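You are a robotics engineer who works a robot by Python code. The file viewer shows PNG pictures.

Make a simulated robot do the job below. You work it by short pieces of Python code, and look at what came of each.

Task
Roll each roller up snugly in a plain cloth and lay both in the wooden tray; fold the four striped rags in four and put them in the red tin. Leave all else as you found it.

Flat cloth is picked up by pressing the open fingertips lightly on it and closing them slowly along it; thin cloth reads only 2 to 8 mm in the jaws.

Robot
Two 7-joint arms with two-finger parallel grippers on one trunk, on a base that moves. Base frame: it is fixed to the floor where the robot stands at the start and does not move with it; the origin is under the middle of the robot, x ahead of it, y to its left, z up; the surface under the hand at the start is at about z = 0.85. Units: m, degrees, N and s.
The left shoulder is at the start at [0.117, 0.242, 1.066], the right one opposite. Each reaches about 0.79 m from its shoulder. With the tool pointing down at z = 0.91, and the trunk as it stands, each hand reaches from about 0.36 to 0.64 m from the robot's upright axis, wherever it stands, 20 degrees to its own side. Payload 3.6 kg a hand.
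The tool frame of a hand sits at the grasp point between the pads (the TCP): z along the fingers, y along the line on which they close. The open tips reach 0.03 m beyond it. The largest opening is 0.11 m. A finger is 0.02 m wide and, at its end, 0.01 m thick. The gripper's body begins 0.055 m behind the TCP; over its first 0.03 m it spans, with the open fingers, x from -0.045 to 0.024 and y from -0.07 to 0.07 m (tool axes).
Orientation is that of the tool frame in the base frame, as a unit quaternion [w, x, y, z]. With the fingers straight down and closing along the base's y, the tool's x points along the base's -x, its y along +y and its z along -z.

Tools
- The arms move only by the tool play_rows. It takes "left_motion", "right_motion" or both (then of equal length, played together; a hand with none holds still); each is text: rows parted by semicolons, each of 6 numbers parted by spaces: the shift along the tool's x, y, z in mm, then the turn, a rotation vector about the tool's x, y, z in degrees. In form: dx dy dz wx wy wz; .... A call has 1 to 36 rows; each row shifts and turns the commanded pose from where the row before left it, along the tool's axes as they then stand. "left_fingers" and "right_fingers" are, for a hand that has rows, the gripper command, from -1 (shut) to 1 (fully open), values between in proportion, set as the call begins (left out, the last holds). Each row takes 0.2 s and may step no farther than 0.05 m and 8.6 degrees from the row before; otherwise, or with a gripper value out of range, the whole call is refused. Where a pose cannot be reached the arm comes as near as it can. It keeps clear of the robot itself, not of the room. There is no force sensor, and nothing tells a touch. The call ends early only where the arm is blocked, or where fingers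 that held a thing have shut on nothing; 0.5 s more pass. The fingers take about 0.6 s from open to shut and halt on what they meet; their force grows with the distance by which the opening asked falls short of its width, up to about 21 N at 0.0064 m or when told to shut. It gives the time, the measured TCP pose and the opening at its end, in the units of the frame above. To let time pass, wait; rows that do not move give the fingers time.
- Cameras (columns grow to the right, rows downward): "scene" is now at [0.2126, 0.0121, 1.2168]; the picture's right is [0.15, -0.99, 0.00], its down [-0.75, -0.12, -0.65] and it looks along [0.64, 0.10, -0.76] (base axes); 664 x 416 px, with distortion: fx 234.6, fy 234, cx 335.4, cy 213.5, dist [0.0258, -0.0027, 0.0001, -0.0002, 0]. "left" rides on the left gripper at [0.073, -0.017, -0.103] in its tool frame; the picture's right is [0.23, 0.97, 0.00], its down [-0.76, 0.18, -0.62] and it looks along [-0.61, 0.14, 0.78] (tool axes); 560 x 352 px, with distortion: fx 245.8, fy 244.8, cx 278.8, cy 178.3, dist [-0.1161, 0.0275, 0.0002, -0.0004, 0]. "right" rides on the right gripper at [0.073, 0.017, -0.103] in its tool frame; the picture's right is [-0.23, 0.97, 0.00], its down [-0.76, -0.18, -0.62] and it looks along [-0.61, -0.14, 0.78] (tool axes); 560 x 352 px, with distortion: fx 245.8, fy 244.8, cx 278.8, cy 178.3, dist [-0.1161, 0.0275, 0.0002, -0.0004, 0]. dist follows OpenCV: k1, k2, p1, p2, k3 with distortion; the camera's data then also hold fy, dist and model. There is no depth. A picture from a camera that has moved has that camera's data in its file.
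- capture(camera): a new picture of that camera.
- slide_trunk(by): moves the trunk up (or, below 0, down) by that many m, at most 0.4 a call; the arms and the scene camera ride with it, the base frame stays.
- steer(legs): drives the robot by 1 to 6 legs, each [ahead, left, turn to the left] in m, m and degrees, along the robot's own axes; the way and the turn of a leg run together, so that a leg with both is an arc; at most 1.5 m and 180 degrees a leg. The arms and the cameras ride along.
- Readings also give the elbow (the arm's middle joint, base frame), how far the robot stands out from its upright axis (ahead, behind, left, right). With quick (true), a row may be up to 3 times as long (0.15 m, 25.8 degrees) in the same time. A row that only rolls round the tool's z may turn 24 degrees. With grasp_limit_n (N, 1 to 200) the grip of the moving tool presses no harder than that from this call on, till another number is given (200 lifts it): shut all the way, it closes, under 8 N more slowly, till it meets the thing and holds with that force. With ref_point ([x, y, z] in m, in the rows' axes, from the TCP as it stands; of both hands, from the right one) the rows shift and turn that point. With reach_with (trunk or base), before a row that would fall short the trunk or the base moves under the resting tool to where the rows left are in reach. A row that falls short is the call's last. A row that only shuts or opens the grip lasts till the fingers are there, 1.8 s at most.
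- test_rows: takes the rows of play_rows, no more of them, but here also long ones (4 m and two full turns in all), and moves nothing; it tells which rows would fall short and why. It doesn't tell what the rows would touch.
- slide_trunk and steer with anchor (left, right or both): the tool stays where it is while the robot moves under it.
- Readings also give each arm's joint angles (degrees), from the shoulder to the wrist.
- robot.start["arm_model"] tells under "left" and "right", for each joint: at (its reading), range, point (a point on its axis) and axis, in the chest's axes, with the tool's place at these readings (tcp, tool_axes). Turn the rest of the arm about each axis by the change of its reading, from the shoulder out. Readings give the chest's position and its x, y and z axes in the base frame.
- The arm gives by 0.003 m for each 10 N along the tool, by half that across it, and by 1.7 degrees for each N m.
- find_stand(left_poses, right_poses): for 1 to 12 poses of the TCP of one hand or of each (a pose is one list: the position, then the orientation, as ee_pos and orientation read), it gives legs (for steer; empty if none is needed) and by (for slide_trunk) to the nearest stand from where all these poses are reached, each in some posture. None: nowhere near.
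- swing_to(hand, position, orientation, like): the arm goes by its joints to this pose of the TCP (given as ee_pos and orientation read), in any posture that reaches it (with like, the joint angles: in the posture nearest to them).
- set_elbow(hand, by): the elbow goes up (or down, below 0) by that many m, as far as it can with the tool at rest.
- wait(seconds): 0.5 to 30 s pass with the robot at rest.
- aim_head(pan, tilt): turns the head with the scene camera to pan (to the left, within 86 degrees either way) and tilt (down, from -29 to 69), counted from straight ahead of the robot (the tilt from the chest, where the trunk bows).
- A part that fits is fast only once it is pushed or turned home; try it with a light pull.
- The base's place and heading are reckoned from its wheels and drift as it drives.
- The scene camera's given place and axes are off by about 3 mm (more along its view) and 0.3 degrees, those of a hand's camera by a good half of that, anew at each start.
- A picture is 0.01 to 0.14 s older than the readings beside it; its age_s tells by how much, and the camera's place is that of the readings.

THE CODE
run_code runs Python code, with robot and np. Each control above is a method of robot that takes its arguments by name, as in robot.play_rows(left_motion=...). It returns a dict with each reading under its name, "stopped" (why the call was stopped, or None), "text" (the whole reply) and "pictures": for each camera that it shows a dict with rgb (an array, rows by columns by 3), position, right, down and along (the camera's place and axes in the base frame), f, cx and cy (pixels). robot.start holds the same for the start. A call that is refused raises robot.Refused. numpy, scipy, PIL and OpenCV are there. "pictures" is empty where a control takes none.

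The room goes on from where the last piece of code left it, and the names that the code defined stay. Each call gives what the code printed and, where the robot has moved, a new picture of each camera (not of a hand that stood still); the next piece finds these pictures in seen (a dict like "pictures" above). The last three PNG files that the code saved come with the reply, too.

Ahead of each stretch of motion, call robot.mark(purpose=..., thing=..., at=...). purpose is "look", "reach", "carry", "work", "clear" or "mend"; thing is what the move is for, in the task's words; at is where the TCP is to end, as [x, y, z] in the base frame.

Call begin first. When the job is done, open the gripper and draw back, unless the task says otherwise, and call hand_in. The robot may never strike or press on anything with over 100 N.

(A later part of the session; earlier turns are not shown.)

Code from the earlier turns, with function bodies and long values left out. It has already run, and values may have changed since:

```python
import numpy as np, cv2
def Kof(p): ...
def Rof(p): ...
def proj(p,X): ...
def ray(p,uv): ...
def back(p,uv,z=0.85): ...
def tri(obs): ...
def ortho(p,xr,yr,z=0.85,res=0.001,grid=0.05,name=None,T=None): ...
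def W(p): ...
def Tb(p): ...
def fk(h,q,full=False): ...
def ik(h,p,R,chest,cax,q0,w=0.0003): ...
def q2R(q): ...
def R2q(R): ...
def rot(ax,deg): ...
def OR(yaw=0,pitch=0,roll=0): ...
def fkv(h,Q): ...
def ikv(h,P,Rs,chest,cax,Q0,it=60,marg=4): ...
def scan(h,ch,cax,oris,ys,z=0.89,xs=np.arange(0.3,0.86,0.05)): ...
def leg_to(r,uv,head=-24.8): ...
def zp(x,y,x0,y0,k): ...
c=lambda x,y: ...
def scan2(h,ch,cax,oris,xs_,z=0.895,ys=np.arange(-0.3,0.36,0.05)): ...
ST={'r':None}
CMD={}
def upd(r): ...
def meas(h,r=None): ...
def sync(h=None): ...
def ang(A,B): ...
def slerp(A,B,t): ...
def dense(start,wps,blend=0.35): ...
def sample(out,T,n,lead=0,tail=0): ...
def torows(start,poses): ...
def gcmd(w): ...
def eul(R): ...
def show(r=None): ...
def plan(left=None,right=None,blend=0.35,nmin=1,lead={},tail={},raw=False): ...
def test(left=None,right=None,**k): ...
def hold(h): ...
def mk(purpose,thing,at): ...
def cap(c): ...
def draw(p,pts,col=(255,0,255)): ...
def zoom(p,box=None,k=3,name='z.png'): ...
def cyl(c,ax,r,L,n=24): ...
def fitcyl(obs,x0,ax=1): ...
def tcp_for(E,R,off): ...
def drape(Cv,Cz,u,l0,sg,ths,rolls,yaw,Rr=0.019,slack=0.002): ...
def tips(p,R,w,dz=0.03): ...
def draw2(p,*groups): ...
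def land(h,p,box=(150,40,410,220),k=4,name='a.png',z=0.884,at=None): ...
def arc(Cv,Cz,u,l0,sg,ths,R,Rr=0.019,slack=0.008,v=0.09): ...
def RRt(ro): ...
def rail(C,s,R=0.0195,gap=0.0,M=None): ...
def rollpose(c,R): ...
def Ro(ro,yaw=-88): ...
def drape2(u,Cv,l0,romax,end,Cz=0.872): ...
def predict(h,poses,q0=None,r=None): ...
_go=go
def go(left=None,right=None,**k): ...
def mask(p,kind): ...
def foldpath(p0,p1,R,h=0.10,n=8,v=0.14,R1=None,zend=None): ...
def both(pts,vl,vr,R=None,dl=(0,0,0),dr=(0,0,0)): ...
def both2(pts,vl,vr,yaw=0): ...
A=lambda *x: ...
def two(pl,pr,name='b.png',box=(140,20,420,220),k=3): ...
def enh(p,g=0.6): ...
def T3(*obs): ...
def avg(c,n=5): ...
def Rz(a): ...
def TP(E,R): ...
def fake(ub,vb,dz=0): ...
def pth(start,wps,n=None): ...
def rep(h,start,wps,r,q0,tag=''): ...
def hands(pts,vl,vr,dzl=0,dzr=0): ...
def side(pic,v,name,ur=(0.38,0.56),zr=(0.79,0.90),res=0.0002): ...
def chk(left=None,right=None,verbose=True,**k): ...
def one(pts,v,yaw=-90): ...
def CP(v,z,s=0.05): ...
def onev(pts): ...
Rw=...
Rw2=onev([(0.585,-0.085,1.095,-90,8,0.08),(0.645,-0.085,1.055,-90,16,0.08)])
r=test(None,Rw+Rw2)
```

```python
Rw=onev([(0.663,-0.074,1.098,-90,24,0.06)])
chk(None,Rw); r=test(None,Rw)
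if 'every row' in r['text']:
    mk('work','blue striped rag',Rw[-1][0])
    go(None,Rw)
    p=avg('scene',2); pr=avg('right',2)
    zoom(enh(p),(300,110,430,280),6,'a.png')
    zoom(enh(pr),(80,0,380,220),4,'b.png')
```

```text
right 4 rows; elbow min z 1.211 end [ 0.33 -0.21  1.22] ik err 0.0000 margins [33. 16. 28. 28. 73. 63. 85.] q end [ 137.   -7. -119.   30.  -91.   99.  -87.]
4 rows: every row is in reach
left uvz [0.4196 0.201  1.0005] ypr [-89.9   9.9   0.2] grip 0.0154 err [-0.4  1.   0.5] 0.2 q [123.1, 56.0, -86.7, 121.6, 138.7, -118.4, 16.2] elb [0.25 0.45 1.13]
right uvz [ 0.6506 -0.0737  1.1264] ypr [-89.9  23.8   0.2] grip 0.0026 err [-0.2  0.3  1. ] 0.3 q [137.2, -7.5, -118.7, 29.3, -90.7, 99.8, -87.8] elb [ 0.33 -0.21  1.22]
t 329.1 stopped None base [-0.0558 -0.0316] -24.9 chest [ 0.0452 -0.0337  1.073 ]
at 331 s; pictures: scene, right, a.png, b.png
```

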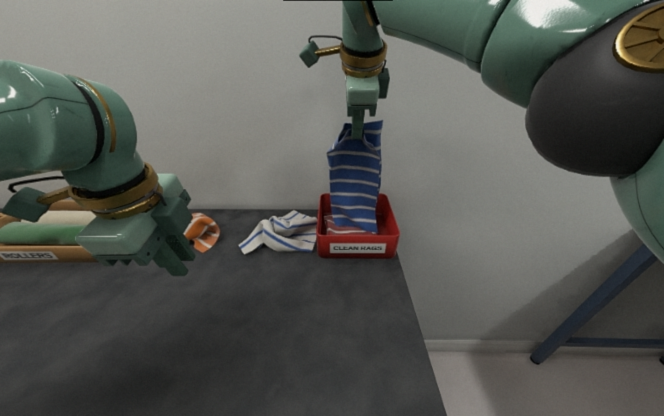

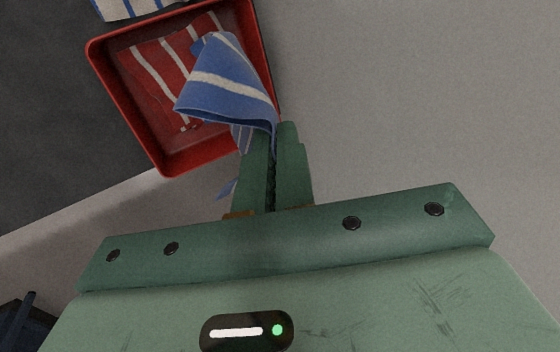

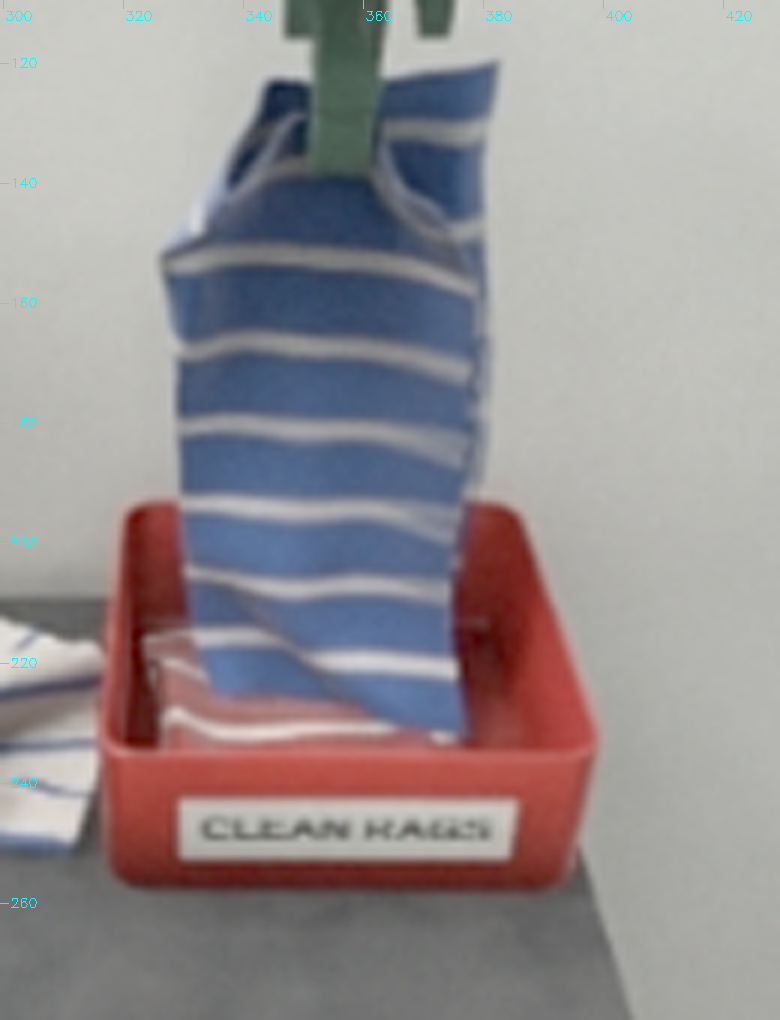

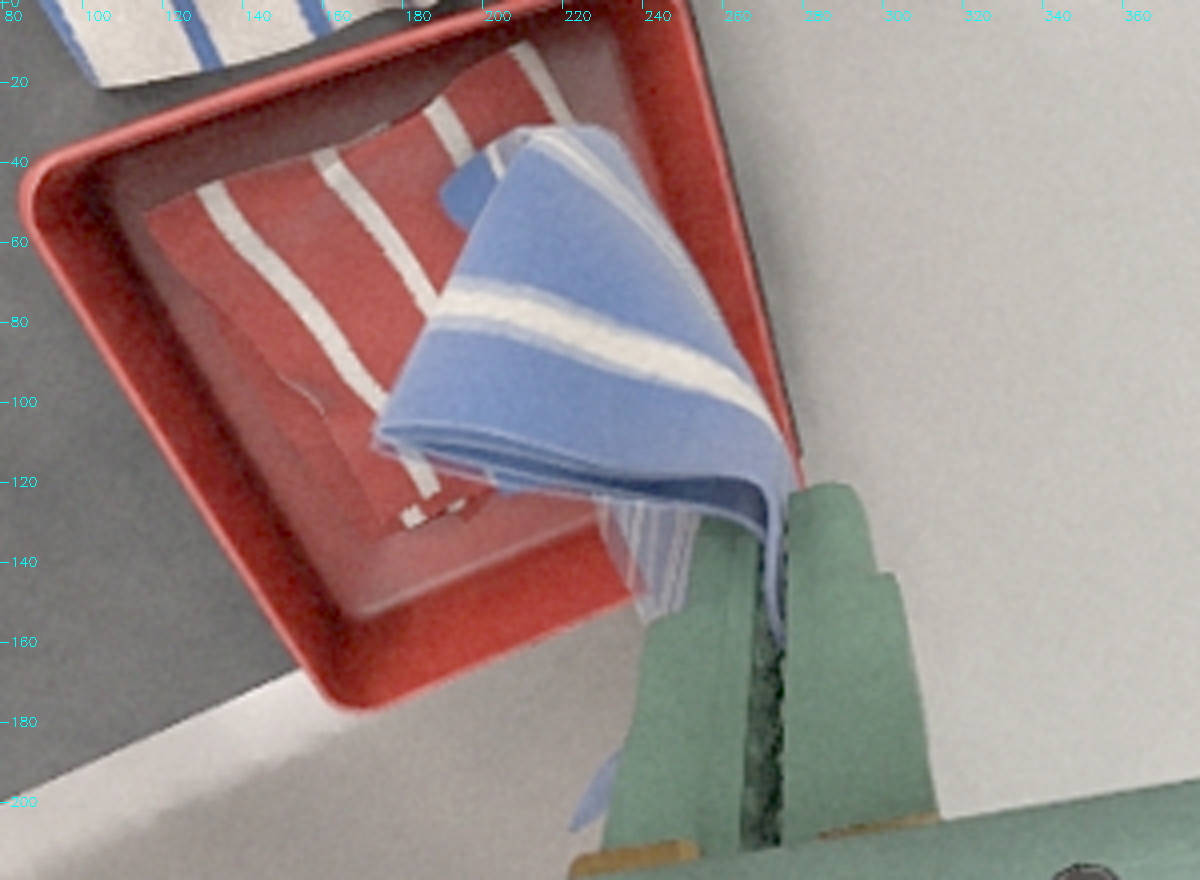

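```python
VT=-0.078
Rw=onev([(0.60,VT,1.15,-90,18,0.10),(0.565,VT,1.183,-90,14,0.10),(0.505,VT,1.18,-90,8,0.09),(0.505,VT,1.115,-90,2,0.09)])
Rw2=onev([(0.585,VT,1.085,-90,6,0.08),(0.65,VT,1.04,-90,15,0.08),(0.705,VT,1.008,-90,26,0.07)])
chk(None,Rw+Rw2); r=test(None,Rw+Rw2)
if 'every row' in r['text']:
    mk('mend','blue striped rag',Rw2[-1][0])
    go(None,Rw+Rw2)
    p=avg('scene',2); pr=avg('right',2)
    zoom(enh(p),(300,130,430,280),6,'a.png')
    zoom(enh(pr),(40,0,340,220),4,'b.png')
```

```text
right 27 rows; elbow min z 1.166 end [ 0.35 -0.21  1.17] ik err 0.0000 margins [15. 16. 27. 27. 72. 42. 77.] q end [ 127.   -7. -119.   29.  -92.   86.  -81.]
27 rows: every row is in reach
left uvz [0.4194 0.2011 1.0007] ypr [-89.9   9.9   0.2] grip 0.0154 err [-0.6  1.1  0.7] 0.2 q [123.1, 56.0, -86.7, 121.6, 138.7, -118.4, 16.2] elb [0.25 0.45 1.13]
right uvz [ 0.6916 -0.0772  1.0356] ypr [-90.3  25.8  -0.4] grip 0.0026 err [-0.3  0.8  0.6] 0.4 q [126.5, -7.8, -118.2, 27.9, -93.1, 87.2, -81.8] elb [ 0.35 -0.21  1.16]
t 337.5 stopped None base [-0.0558 -0.0316] -24.9 chest [ 0.045  -0.0336  1.0731]
at 338 s; pictures: scene, right, a.png, b.png
```

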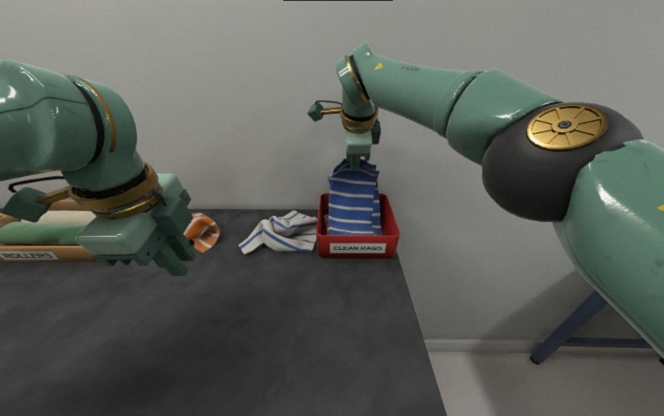

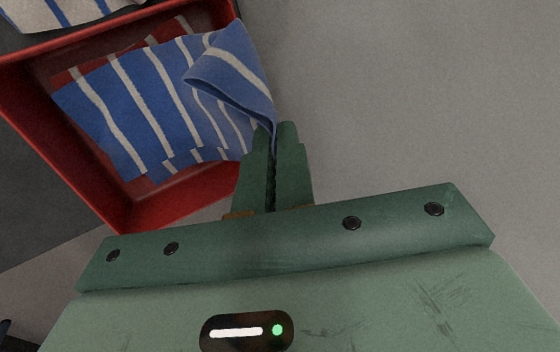

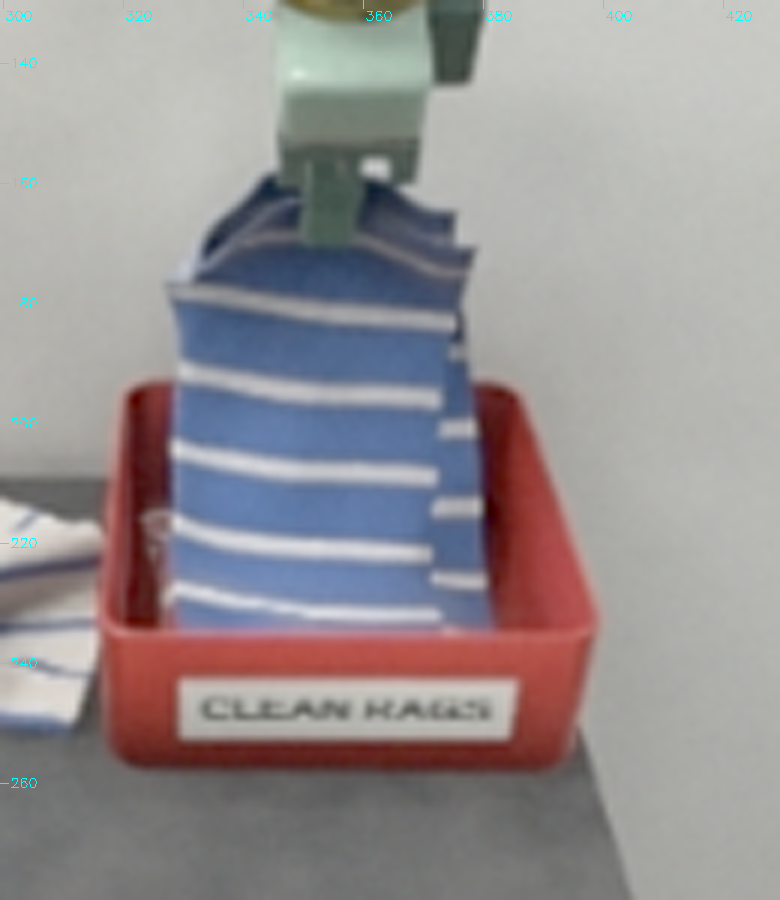

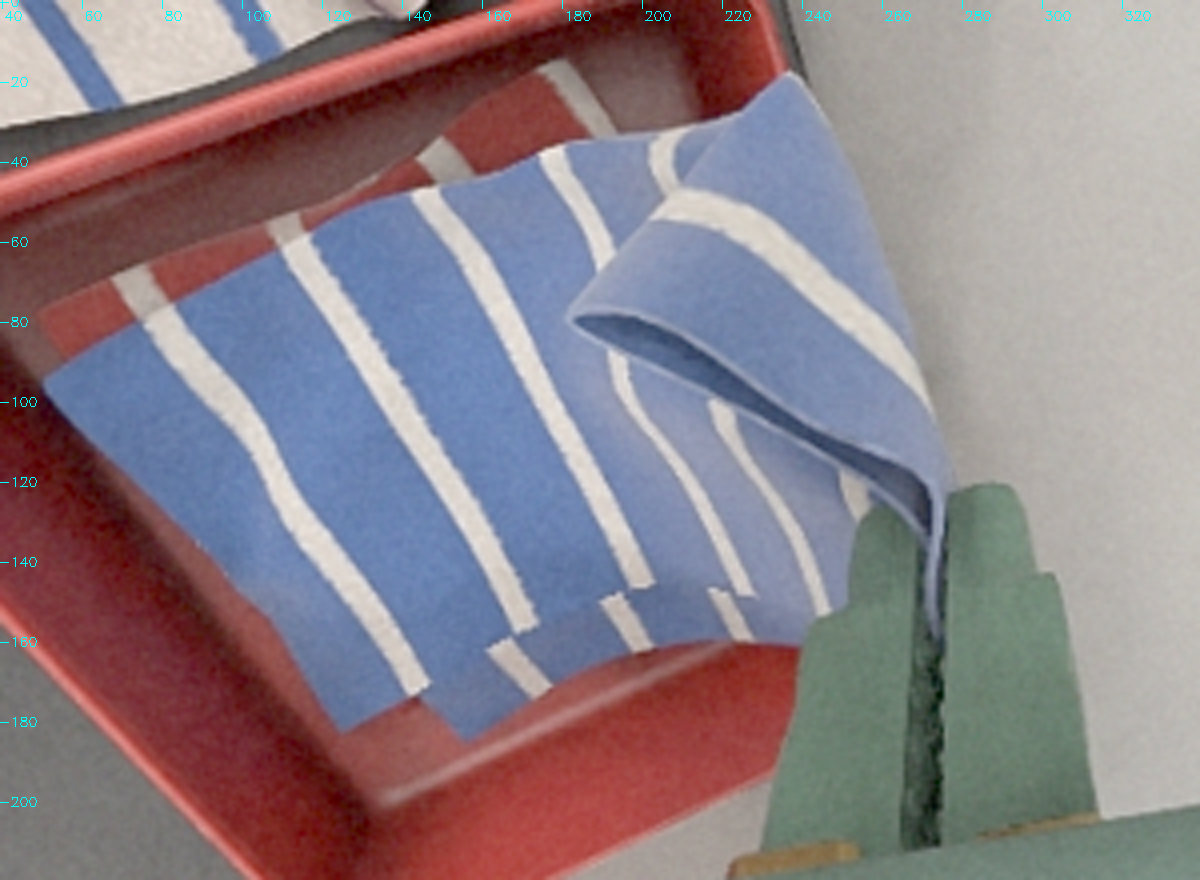

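```python
ortho(enh(pr),(0.52,0.76),(-0.20,0.04),z=0.874,res=0.0003,T=W,name='b.png',grid=0.02)
print('s2',T3((p,(350,230.5)),(pr,(138,108))),'s3',T3((p,(350,220)),(pr,(173,100))),'s4',T3((p,(328,203.5)),(pr,(178,38))))
```

```text
s2 (array([ 0.6201, -0.0648,  0.8733]), [0.0056, 0.0056]) s3 (array([ 0.6537, -0.0675,  0.8808]), [0.0043, 0.0043]) s4 (array([ 0.6782, -0.0141,  0.9166]), [0.0012, 0.0012])
at 338 s; pictures: b.png
```

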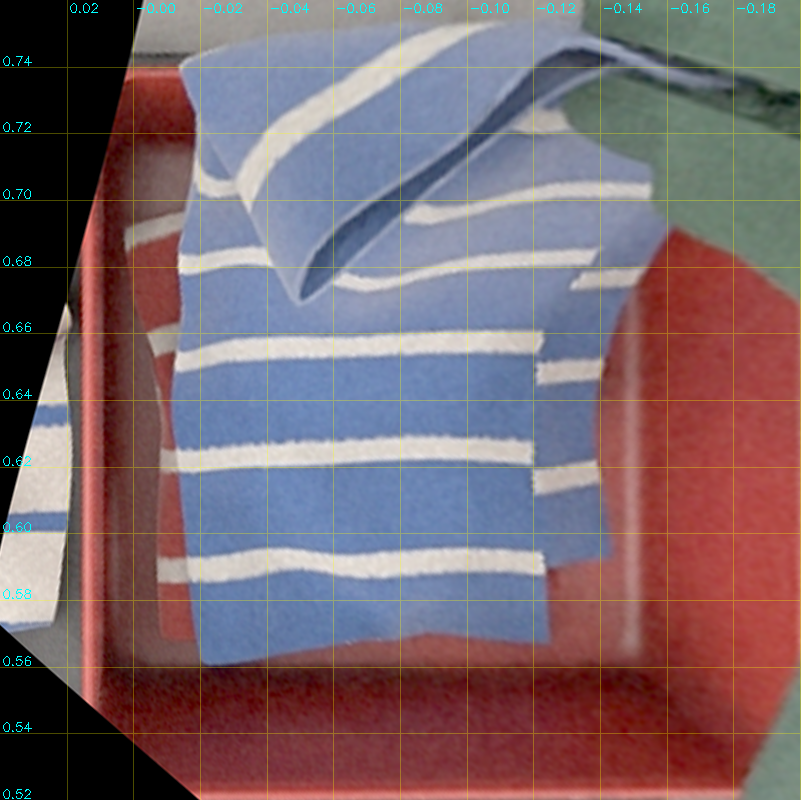

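```python
import inspect
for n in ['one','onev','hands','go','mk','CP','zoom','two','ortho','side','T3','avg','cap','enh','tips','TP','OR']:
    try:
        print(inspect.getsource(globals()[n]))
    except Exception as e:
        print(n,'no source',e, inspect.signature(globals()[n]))
show(ST['r']) if False else None
print(CMD)
```

```text
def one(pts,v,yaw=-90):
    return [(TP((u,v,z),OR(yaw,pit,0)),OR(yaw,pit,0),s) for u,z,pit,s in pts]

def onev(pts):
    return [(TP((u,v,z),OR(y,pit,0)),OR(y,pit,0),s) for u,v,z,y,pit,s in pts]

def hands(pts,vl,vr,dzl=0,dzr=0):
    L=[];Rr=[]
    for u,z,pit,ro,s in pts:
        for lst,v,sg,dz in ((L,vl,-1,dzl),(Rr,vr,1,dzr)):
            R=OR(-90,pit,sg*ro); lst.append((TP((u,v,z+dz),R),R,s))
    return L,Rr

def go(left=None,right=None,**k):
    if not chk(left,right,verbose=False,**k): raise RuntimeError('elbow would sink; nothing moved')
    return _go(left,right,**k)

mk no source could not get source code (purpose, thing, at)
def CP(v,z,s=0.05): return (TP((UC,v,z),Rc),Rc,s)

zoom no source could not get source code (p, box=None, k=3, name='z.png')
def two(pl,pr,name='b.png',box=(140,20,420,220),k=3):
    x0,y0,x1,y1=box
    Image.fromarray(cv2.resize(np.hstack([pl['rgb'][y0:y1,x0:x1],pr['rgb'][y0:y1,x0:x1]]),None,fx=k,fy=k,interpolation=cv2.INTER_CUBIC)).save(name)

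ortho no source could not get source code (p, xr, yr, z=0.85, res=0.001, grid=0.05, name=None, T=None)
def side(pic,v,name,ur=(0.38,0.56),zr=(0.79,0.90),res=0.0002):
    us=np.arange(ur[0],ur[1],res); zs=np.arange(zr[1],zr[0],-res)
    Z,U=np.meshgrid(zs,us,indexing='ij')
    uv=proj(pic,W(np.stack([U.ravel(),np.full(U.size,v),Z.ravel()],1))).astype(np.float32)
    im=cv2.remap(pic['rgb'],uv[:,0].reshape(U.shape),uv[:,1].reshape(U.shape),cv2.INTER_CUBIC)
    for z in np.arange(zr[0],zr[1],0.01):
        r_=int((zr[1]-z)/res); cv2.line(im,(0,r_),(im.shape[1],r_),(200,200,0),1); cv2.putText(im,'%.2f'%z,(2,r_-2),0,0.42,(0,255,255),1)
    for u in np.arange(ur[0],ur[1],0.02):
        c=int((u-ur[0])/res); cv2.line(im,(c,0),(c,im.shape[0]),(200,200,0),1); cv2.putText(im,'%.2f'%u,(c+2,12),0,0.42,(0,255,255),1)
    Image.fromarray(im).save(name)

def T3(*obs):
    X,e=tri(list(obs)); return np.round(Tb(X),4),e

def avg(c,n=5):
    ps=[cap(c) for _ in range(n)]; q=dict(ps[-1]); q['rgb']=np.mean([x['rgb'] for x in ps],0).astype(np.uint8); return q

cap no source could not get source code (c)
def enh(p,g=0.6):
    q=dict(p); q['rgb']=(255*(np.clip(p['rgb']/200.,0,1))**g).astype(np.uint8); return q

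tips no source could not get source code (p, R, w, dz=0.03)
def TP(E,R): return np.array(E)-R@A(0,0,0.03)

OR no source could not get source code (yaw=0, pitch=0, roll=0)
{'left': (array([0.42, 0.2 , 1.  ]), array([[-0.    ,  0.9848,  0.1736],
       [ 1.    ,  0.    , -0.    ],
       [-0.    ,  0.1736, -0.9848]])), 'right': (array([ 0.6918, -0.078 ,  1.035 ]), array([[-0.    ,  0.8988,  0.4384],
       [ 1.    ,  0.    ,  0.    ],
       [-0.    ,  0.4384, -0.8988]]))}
at 338 s; pictures: none, as the robot has not moved
```

```python
ps=avg('scene',4); pr=avg('right',4); pl=avg('left',3)
zoom(ps,(300,60,560,300),4,'a.png')
zoom(enh(pr),None,2,'b.png')
zoom(enh(pl),None,2,'c.png')
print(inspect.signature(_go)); print(ST['r']['text'][:1500])
```

```text
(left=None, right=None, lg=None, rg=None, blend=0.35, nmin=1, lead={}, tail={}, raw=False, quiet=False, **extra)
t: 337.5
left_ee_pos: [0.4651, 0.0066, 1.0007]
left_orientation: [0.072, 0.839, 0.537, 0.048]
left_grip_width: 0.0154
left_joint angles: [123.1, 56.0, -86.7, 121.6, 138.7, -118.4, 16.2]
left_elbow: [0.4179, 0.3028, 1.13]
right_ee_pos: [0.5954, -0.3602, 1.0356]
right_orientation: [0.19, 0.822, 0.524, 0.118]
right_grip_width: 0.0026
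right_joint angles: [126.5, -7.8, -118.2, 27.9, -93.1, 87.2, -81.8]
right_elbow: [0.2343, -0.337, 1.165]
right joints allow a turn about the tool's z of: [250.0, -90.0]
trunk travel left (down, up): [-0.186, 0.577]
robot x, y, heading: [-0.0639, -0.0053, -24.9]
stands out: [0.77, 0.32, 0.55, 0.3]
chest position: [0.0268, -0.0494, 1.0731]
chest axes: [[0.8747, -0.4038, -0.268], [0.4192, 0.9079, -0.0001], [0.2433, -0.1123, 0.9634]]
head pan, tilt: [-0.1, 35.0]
at 338 s; pictures: a.png, b.png, c.png
```

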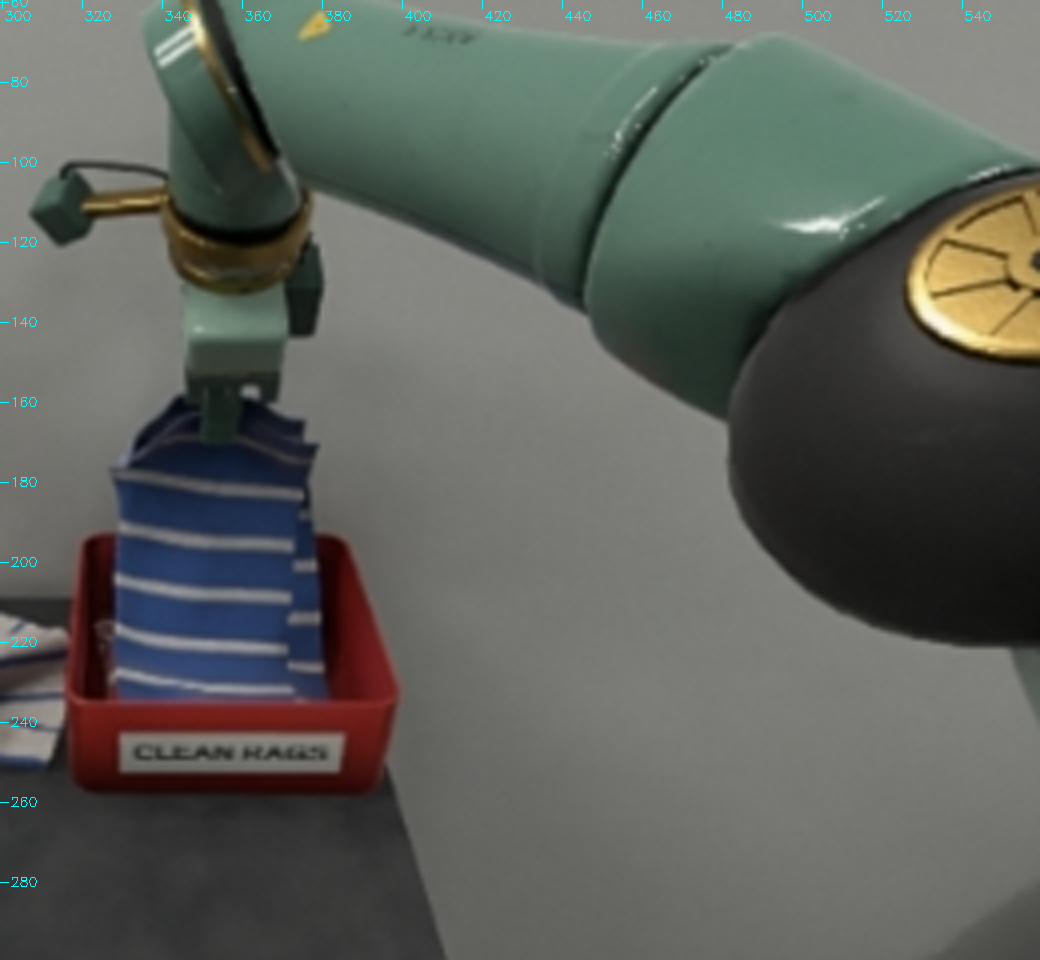

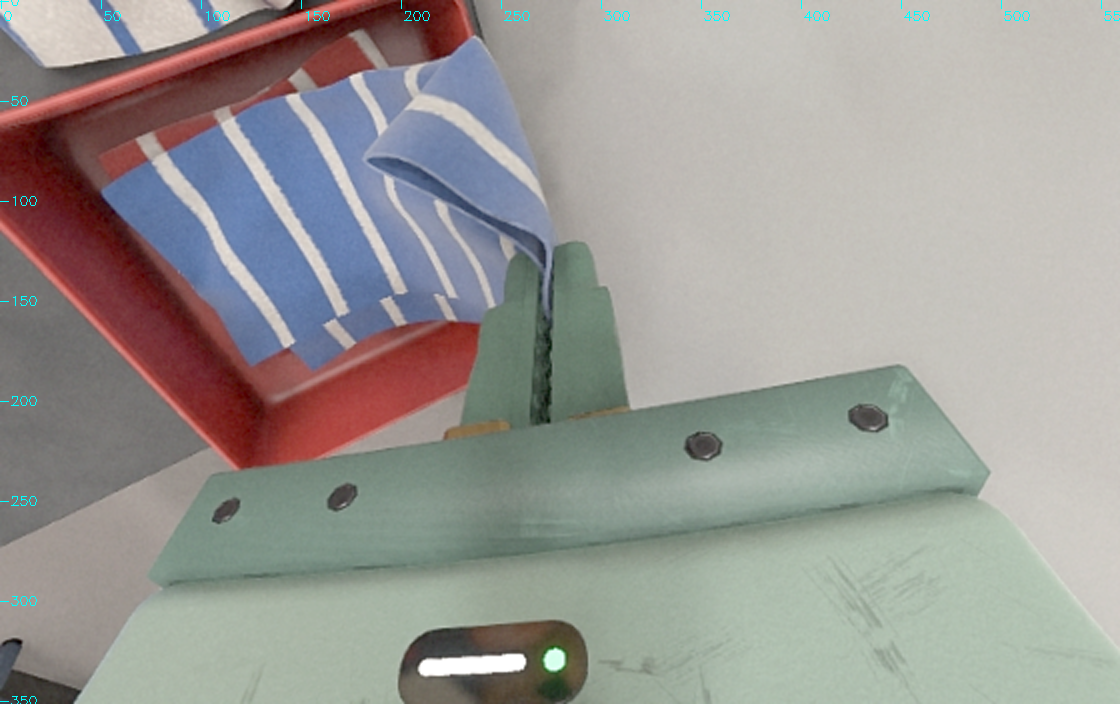

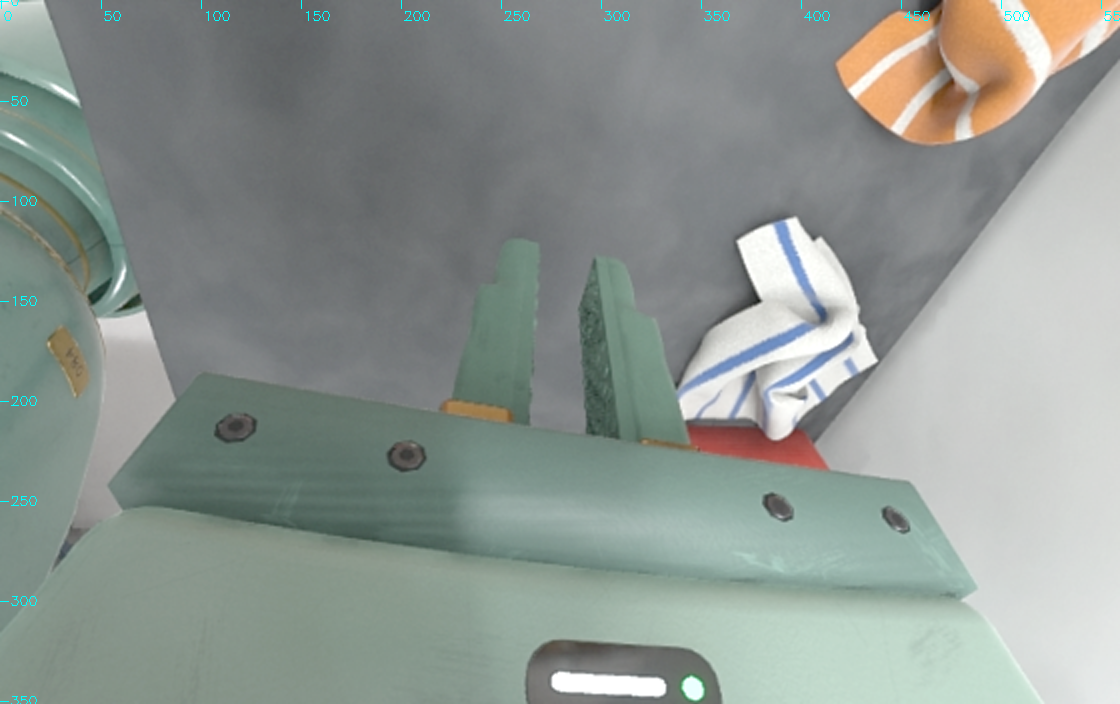

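```python
mk('work','blue striped rag',TP((0.604,-0.078,0.906),OR(-90,28,0)))
r=go(None,one([(0.695,0.986,25,0.07),(0.683,0.970,24,0.07),(0.648,0.957,24,0.08),(0.619,0.931,26,0.08),(0.604,0.906,28,0.06)],-0.078))
ps=avg('scene',4); pr=avg('right',4)
zoom(ps,(300,130,460,300),5,'a.png')
zoom(enh(pr),None,2,'b.png')
```

```text
left uvz [0.4194 0.2011 1.0005] ypr [-89.9   9.9   0.2] grip 0.0154 err [-0.6  1.1  0.5] 0.2 q [123.3, 56.0, -86.7, 121.6, 138.8, -118.5, 16.2] elb [0.25 0.45 1.13]
right uvz [ 0.5897 -0.0776  0.9331] ypr [-90.  28.  -0.] grip 0.0026 err [-0.2  0.4  0.6] 0.1 q [132.9, 9.9, -122.8, 85.6, -106.4, 67.2, -33.0] elb [ 0.35 -0.31  1.2 ]
t 340.6 stopped None base [-0.0558 -0.0316] -24.9 chest [ 0.0453 -0.0336  1.0725]
at 341 s; pictures: scene, right, a.png, b.png
```

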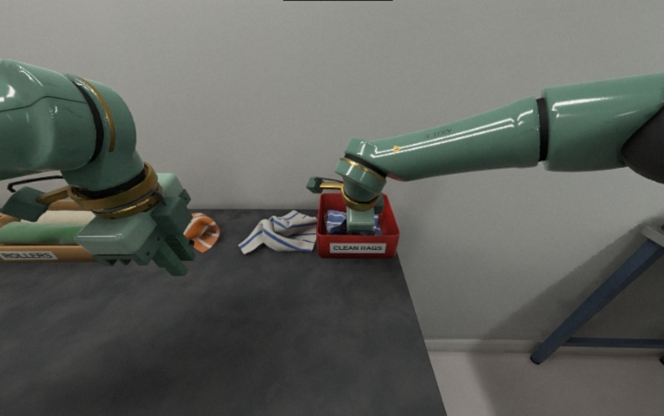

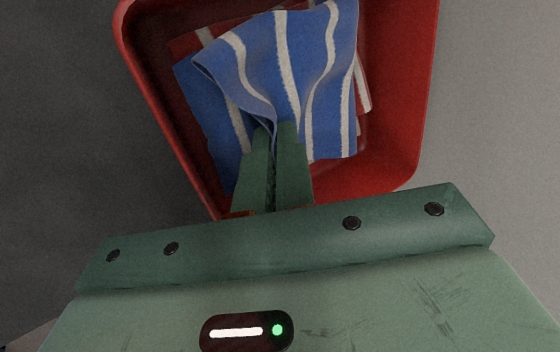

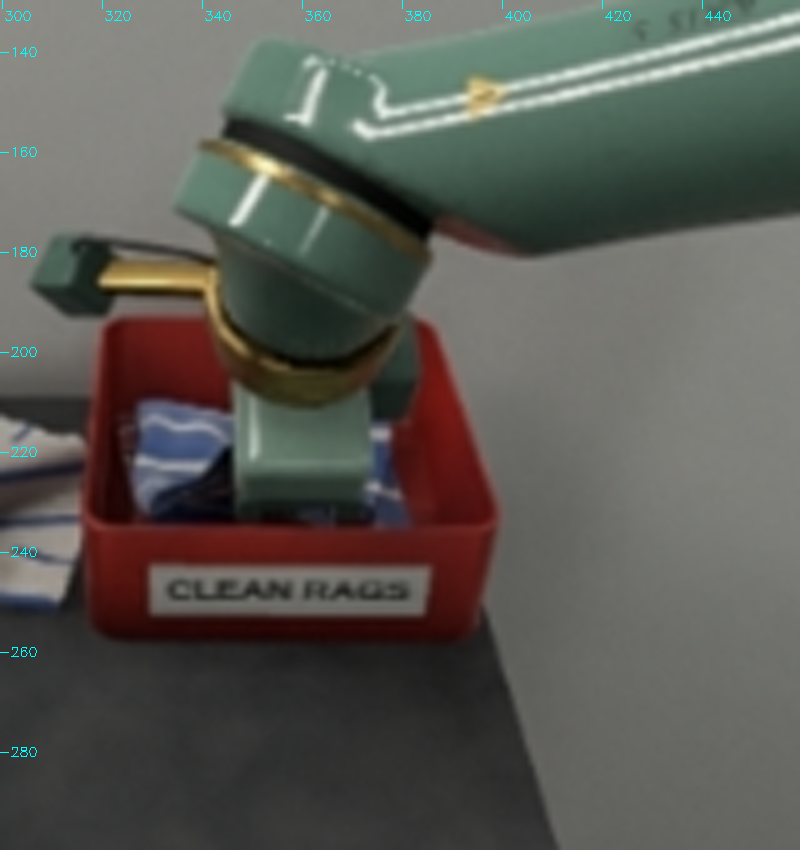

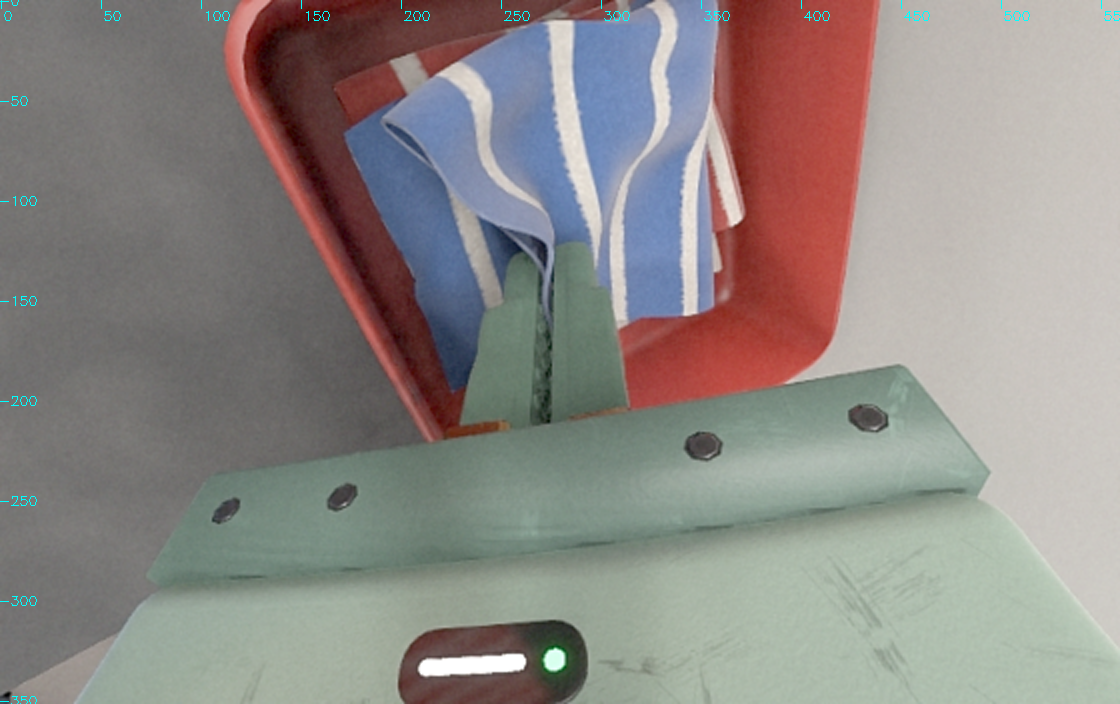

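```python
for nm,uv,zs in [('lower corner',(172,66),[0.872,0.88]),('top corner',(192,60),[0.885,0.895,0.905]),('fold L',(357,5),[0.885,0.9]),('fold R',(356,153),[0.88,0.89]),('lower end mid',(207,140),[0.875])]:
    for z in zs: print(nm,z,np.round(Tb(back(pr,uv,z)),3))
```

```text
lower corner 0.872 [[ 0.564 -0.023  0.872]]
lower corner 0.88 [[ 0.563 -0.022  0.88 ]]
top corner 0.885 [[ 0.574 -0.022  0.885]]
top corner 0.895 [[ 0.573 -0.021  0.895]]
top corner 0.905 [[ 0.572 -0.02   0.905]]
fold L 0.885 [[ 0.69  -0.021  0.885]]
fold L 0.9 [[ 0.676 -0.019  0.9  ]]
fold R 0.88 [[ 0.685 -0.143  0.88 ]]
fold R 0.89 [[ 0.676 -0.134  0.89 ]]
lower end mid 0.875 [[ 0.564 -0.073  0.875]]
at 341 s; pictures: none, as the robot has not moved
```

```python
mk('clear','blue striped rag',TP((0.585,-0.078,0.99),OR(-90,22,0)))
r=go(None,one([(0.602,0.909,28,0.03),(0.592,0.94,27,0.08),(0.585,0.99,22,0.12)],-0.078),rg=0.018,lead={'right':1})
ps=avg('scene',4); pr=avg('right',4)
zoom(ps,(300,130,460,300),5,'a.png')
zoom(enh(pr),None,2,'b.png')
```

```text
left uvz [0.4194 0.2011 1.0005] ypr [-89.9   9.9   0.2] grip 0.0154 err [-0.6  1.1  0.5] 0.2 q [123.2, 56.0, -86.7, 121.6, 138.8, -118.5, 16.2] elb [0.25 0.45 1.13]
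right uvz [ 0.573  -0.0777  1.0188] ypr [-89.7  22.    0.2] grip 0.0176 err [-0.7  0.3  1. ] 0.3 q [140.4, 10.4, -118.1, 80.3, -94.5, 79.7, -49.8] elb [ 0.33 -0.31  1.23]
t 342.6 stopped None base [-0.0558 -0.0316] -24.9 chest [ 0.0453 -0.0336  1.0725]
at 343 s; pictures: scene, right, a.png, b.png
```

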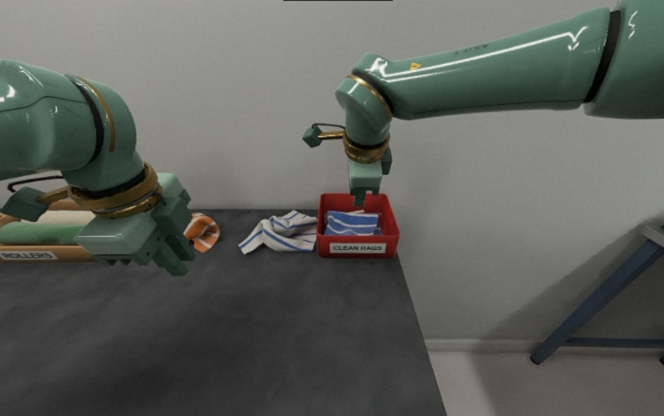

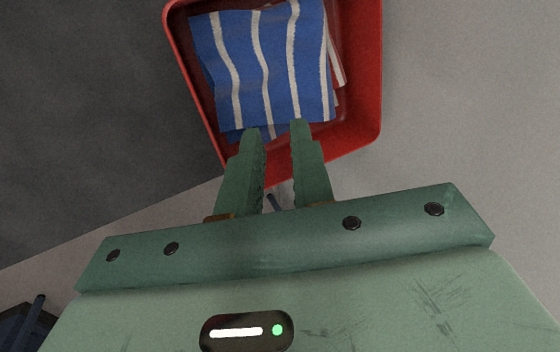

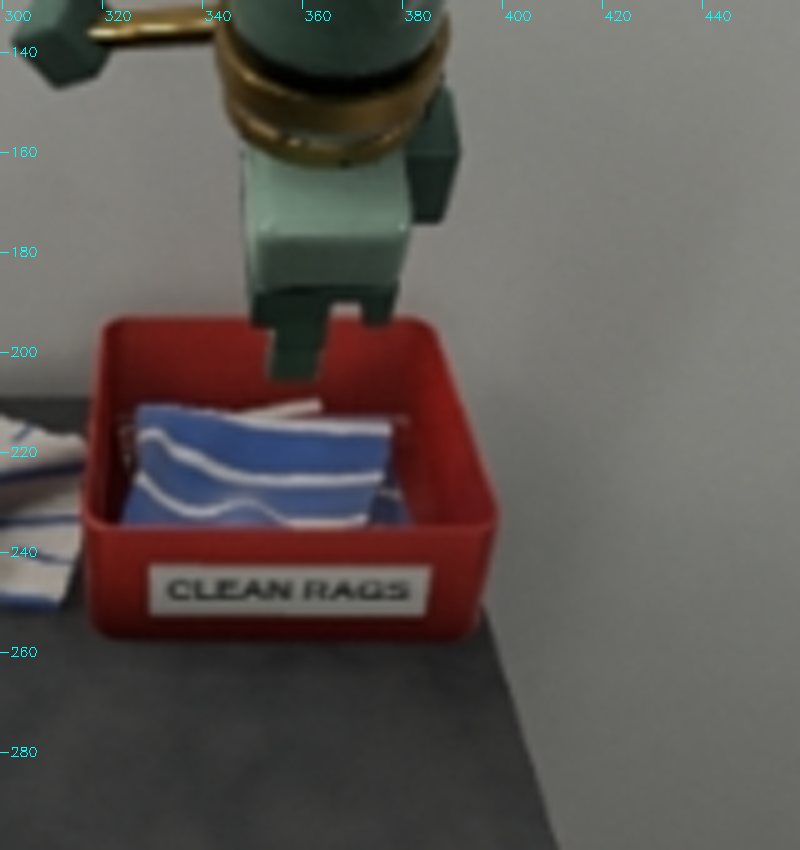

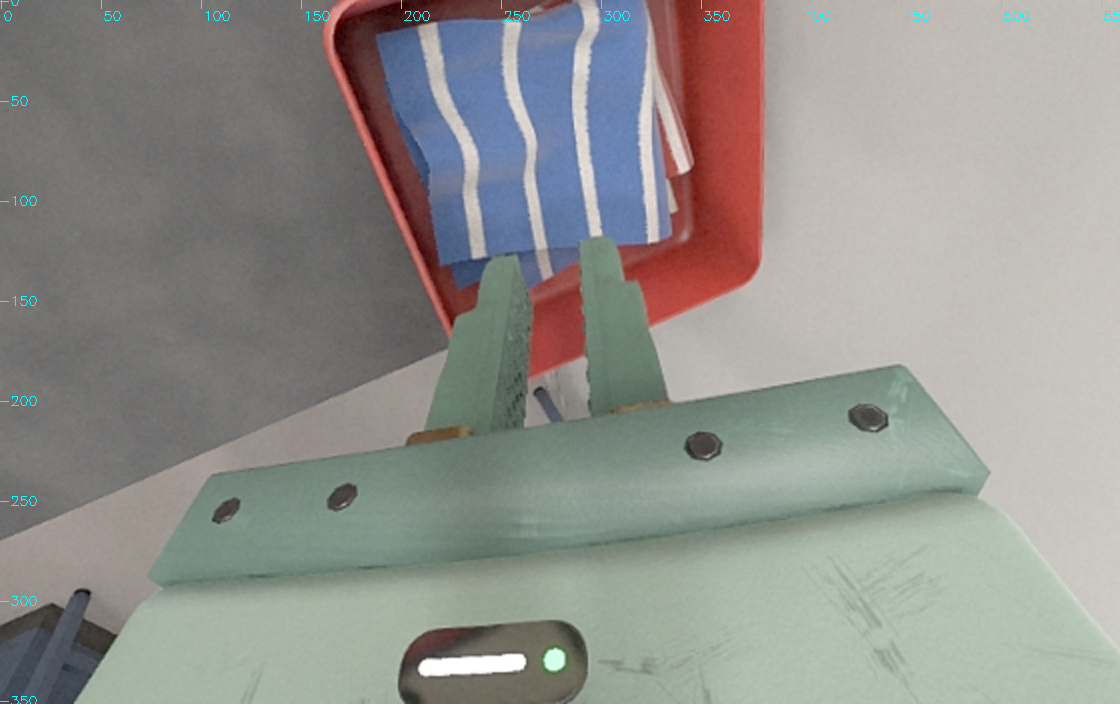

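```python
print('far-left corner',T3((ps,(327.5,211)),(pr,(321,-2))))
print('far-right',T3((ps,(377.5,214.5)),(pr,(334,118))))
print('stripe2 right',T3((ps,(376,225)),(pr,(297,118))))
print('stripe1 left',T3((ps,(327.5,225)),(pr,(256,10))), T3((ps,(327.5,217)),(pr,(294,0))))
pl=avg('left',4)
zoom(ps,(170,190,330,270),7,'a.png')
zoom(enh(pl,0.8),(320,80,460,240),6,'b.png')
ortho(ps,(0.52,0.76),(-0.02,0.26),z=0.855,res=0.0003,T=W,name='c.png',grid=0.02)
```

```text
far-left corner (array([ 0.6812, -0.0138,  0.891 ]), [0.0003, 0.0003])
far-right (array([ 0.692 , -0.1477,  0.8709]), [0.0014, 0.0014])
stripe2 right (array([ 0.6454, -0.1341,  0.8689]), [0.0048, 0.0048])
stripe1 left (array([ 0.6192, -0.0127,  0.8921]), [0.0025, 0.0025]) (array([ 0.6557, -0.0123,  0.8896]), [0.0019, 0.0019])
at 343 s; pictures: a.png, b.png, c.png
```

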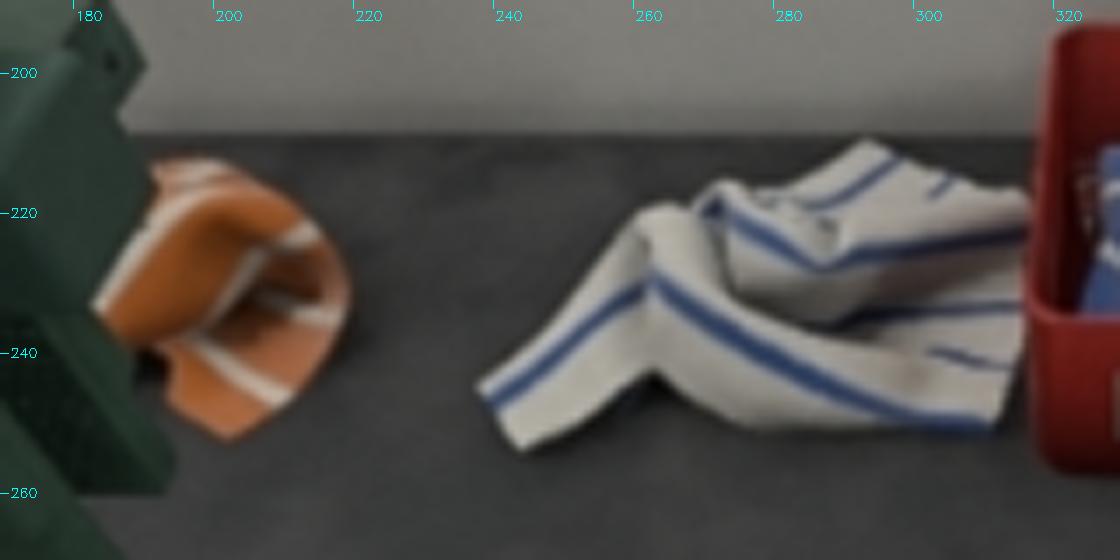

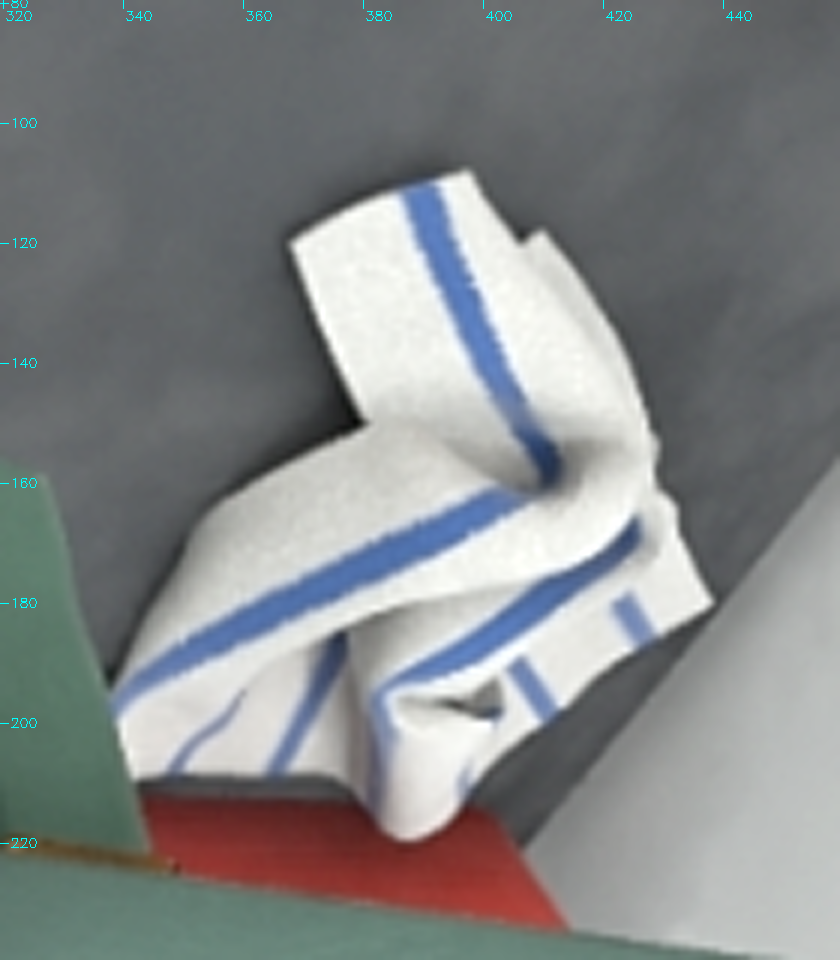

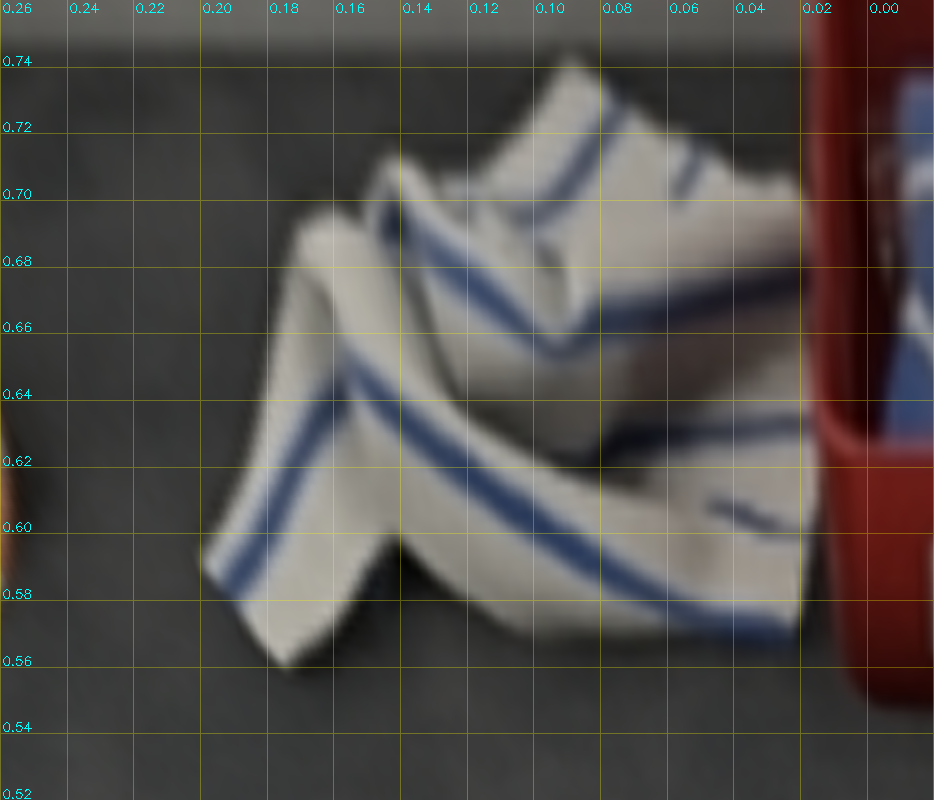

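```python
import linecache
ks=list(linecache.cache.keys()); print(len(ks), ks[:5], ks[-5:])
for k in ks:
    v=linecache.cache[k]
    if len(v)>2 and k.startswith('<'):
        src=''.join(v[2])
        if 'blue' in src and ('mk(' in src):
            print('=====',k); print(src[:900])
```

```text
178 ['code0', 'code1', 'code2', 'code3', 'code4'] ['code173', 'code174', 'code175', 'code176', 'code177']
at 343 s; pictures: none, as the robot has not moved
```

```python
for nm,a,b in [('A',(244,254),(367.8,119.8)),('stripe end',(239.3,247),(389.5,110.3)),('fold end',(237.5,245),(398,107.8)),('arch',(262.5,242.8),(380.5,150.5)),('stripe kink',(262,230),(411,159)),('far corner',(293.5,209.5),(438.3,180)),('stripe R',(311.5,250.5),(338.5,198))]:
    print(nm,T3((ps,a),(pl,b)))
for yaw in (-90,-60,-45,-135,0):
    for ro in (0,):
        R=OR(yaw,0,ro)
        w=[(A(0.575,0.175,0.93),R,0.2),(A(0.58,0.175,0.882),R,0.1)]
        print('yaw',yaw,np.round(R[:,1],2),np.round(R[:,0],2)); chk(w,None); r=test(w,None)
```

```text
A (array([0.5616, 0.1758, 0.853 ]), [0.0, 0.0])
stripe end (array([0.5832, 0.1933, 0.8547]), [0.0001, 0.0001])
fold end (array([0.5903, 0.1993, 0.8561]), [0.0012, 0.0012])
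arch (array([0.5946, 0.1404, 0.8596]), [0.0016, 0.0016])
stripe kink (array([0.6257, 0.1461, 0.8783]), [0.005, 0.005])
far corner (array([0.7544, 0.091 , 0.8468]), [0.0003, 0.0003])
stripe R (array([0.5924, 0.0247, 0.833 ]), [0.0005, 0.0005])
yaw -90 [1. 0. 0.] [-0.  1.  0.]
left 7 rows; elbow min z 1.059 end [0.35 0.34 1.06] ik err 0.0000 margins [ 51.  54.  60.  31.  28.  46. 160.] q end [ 103.   31.  -85.   73.  125. -114.  -11.]
7 rows: every row is in reach
yaw -60 [0.87 0.5  0.  ] [-0.5   0.87  0.  ]
left 7 rows; elbow min z 1.074 end [0.35 0.34 1.07] ik err 0.0000 margins [ 50.  54.  55.  31.  28.  47. 152.] q end [ 107.   31.  -92.   73.  126. -109.   17.]
7 rows: every row is in reach
yaw -45 [0.71 0.71 0.  ] [-0.71  0.71  0.  ]
left 8 rows; elbow min z 1.081 end [0.35 0.34 1.08] ik err 0.0000 margins [ 49.  54.  52.  29.  28.  47. 139.] q end [ 109.   31.  -95.   73.  127. -106.   30.]
8 rows: every row is in reach
yaw -135 [ 0.71 -0.71  0.  ] [0.71 0.71 0.  ]
left 8 rows; elbow min z 1.036 end [0.35 0.34 1.04] ik err 0.0000 margins [ 52.  53.  62.  29.  27.  38. 120.] q end [  98.   30.  -75.   73.  122. -122.  -52.]
8 rows: every row is in reach
yaw 0 [0. 1. 0.] [-1.  0.  0.]
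left 13 rows; elbow min z 1.103 end [0.35 0.34 1.1 ] ik err 0.0000 margins [47. 53. 43. 26. 27. 47. 99.] q end [ 114.   30. -104.   73.  131. -100.   72.]
13 rows: every row is in reach
at 343 s; pictures: scene
```

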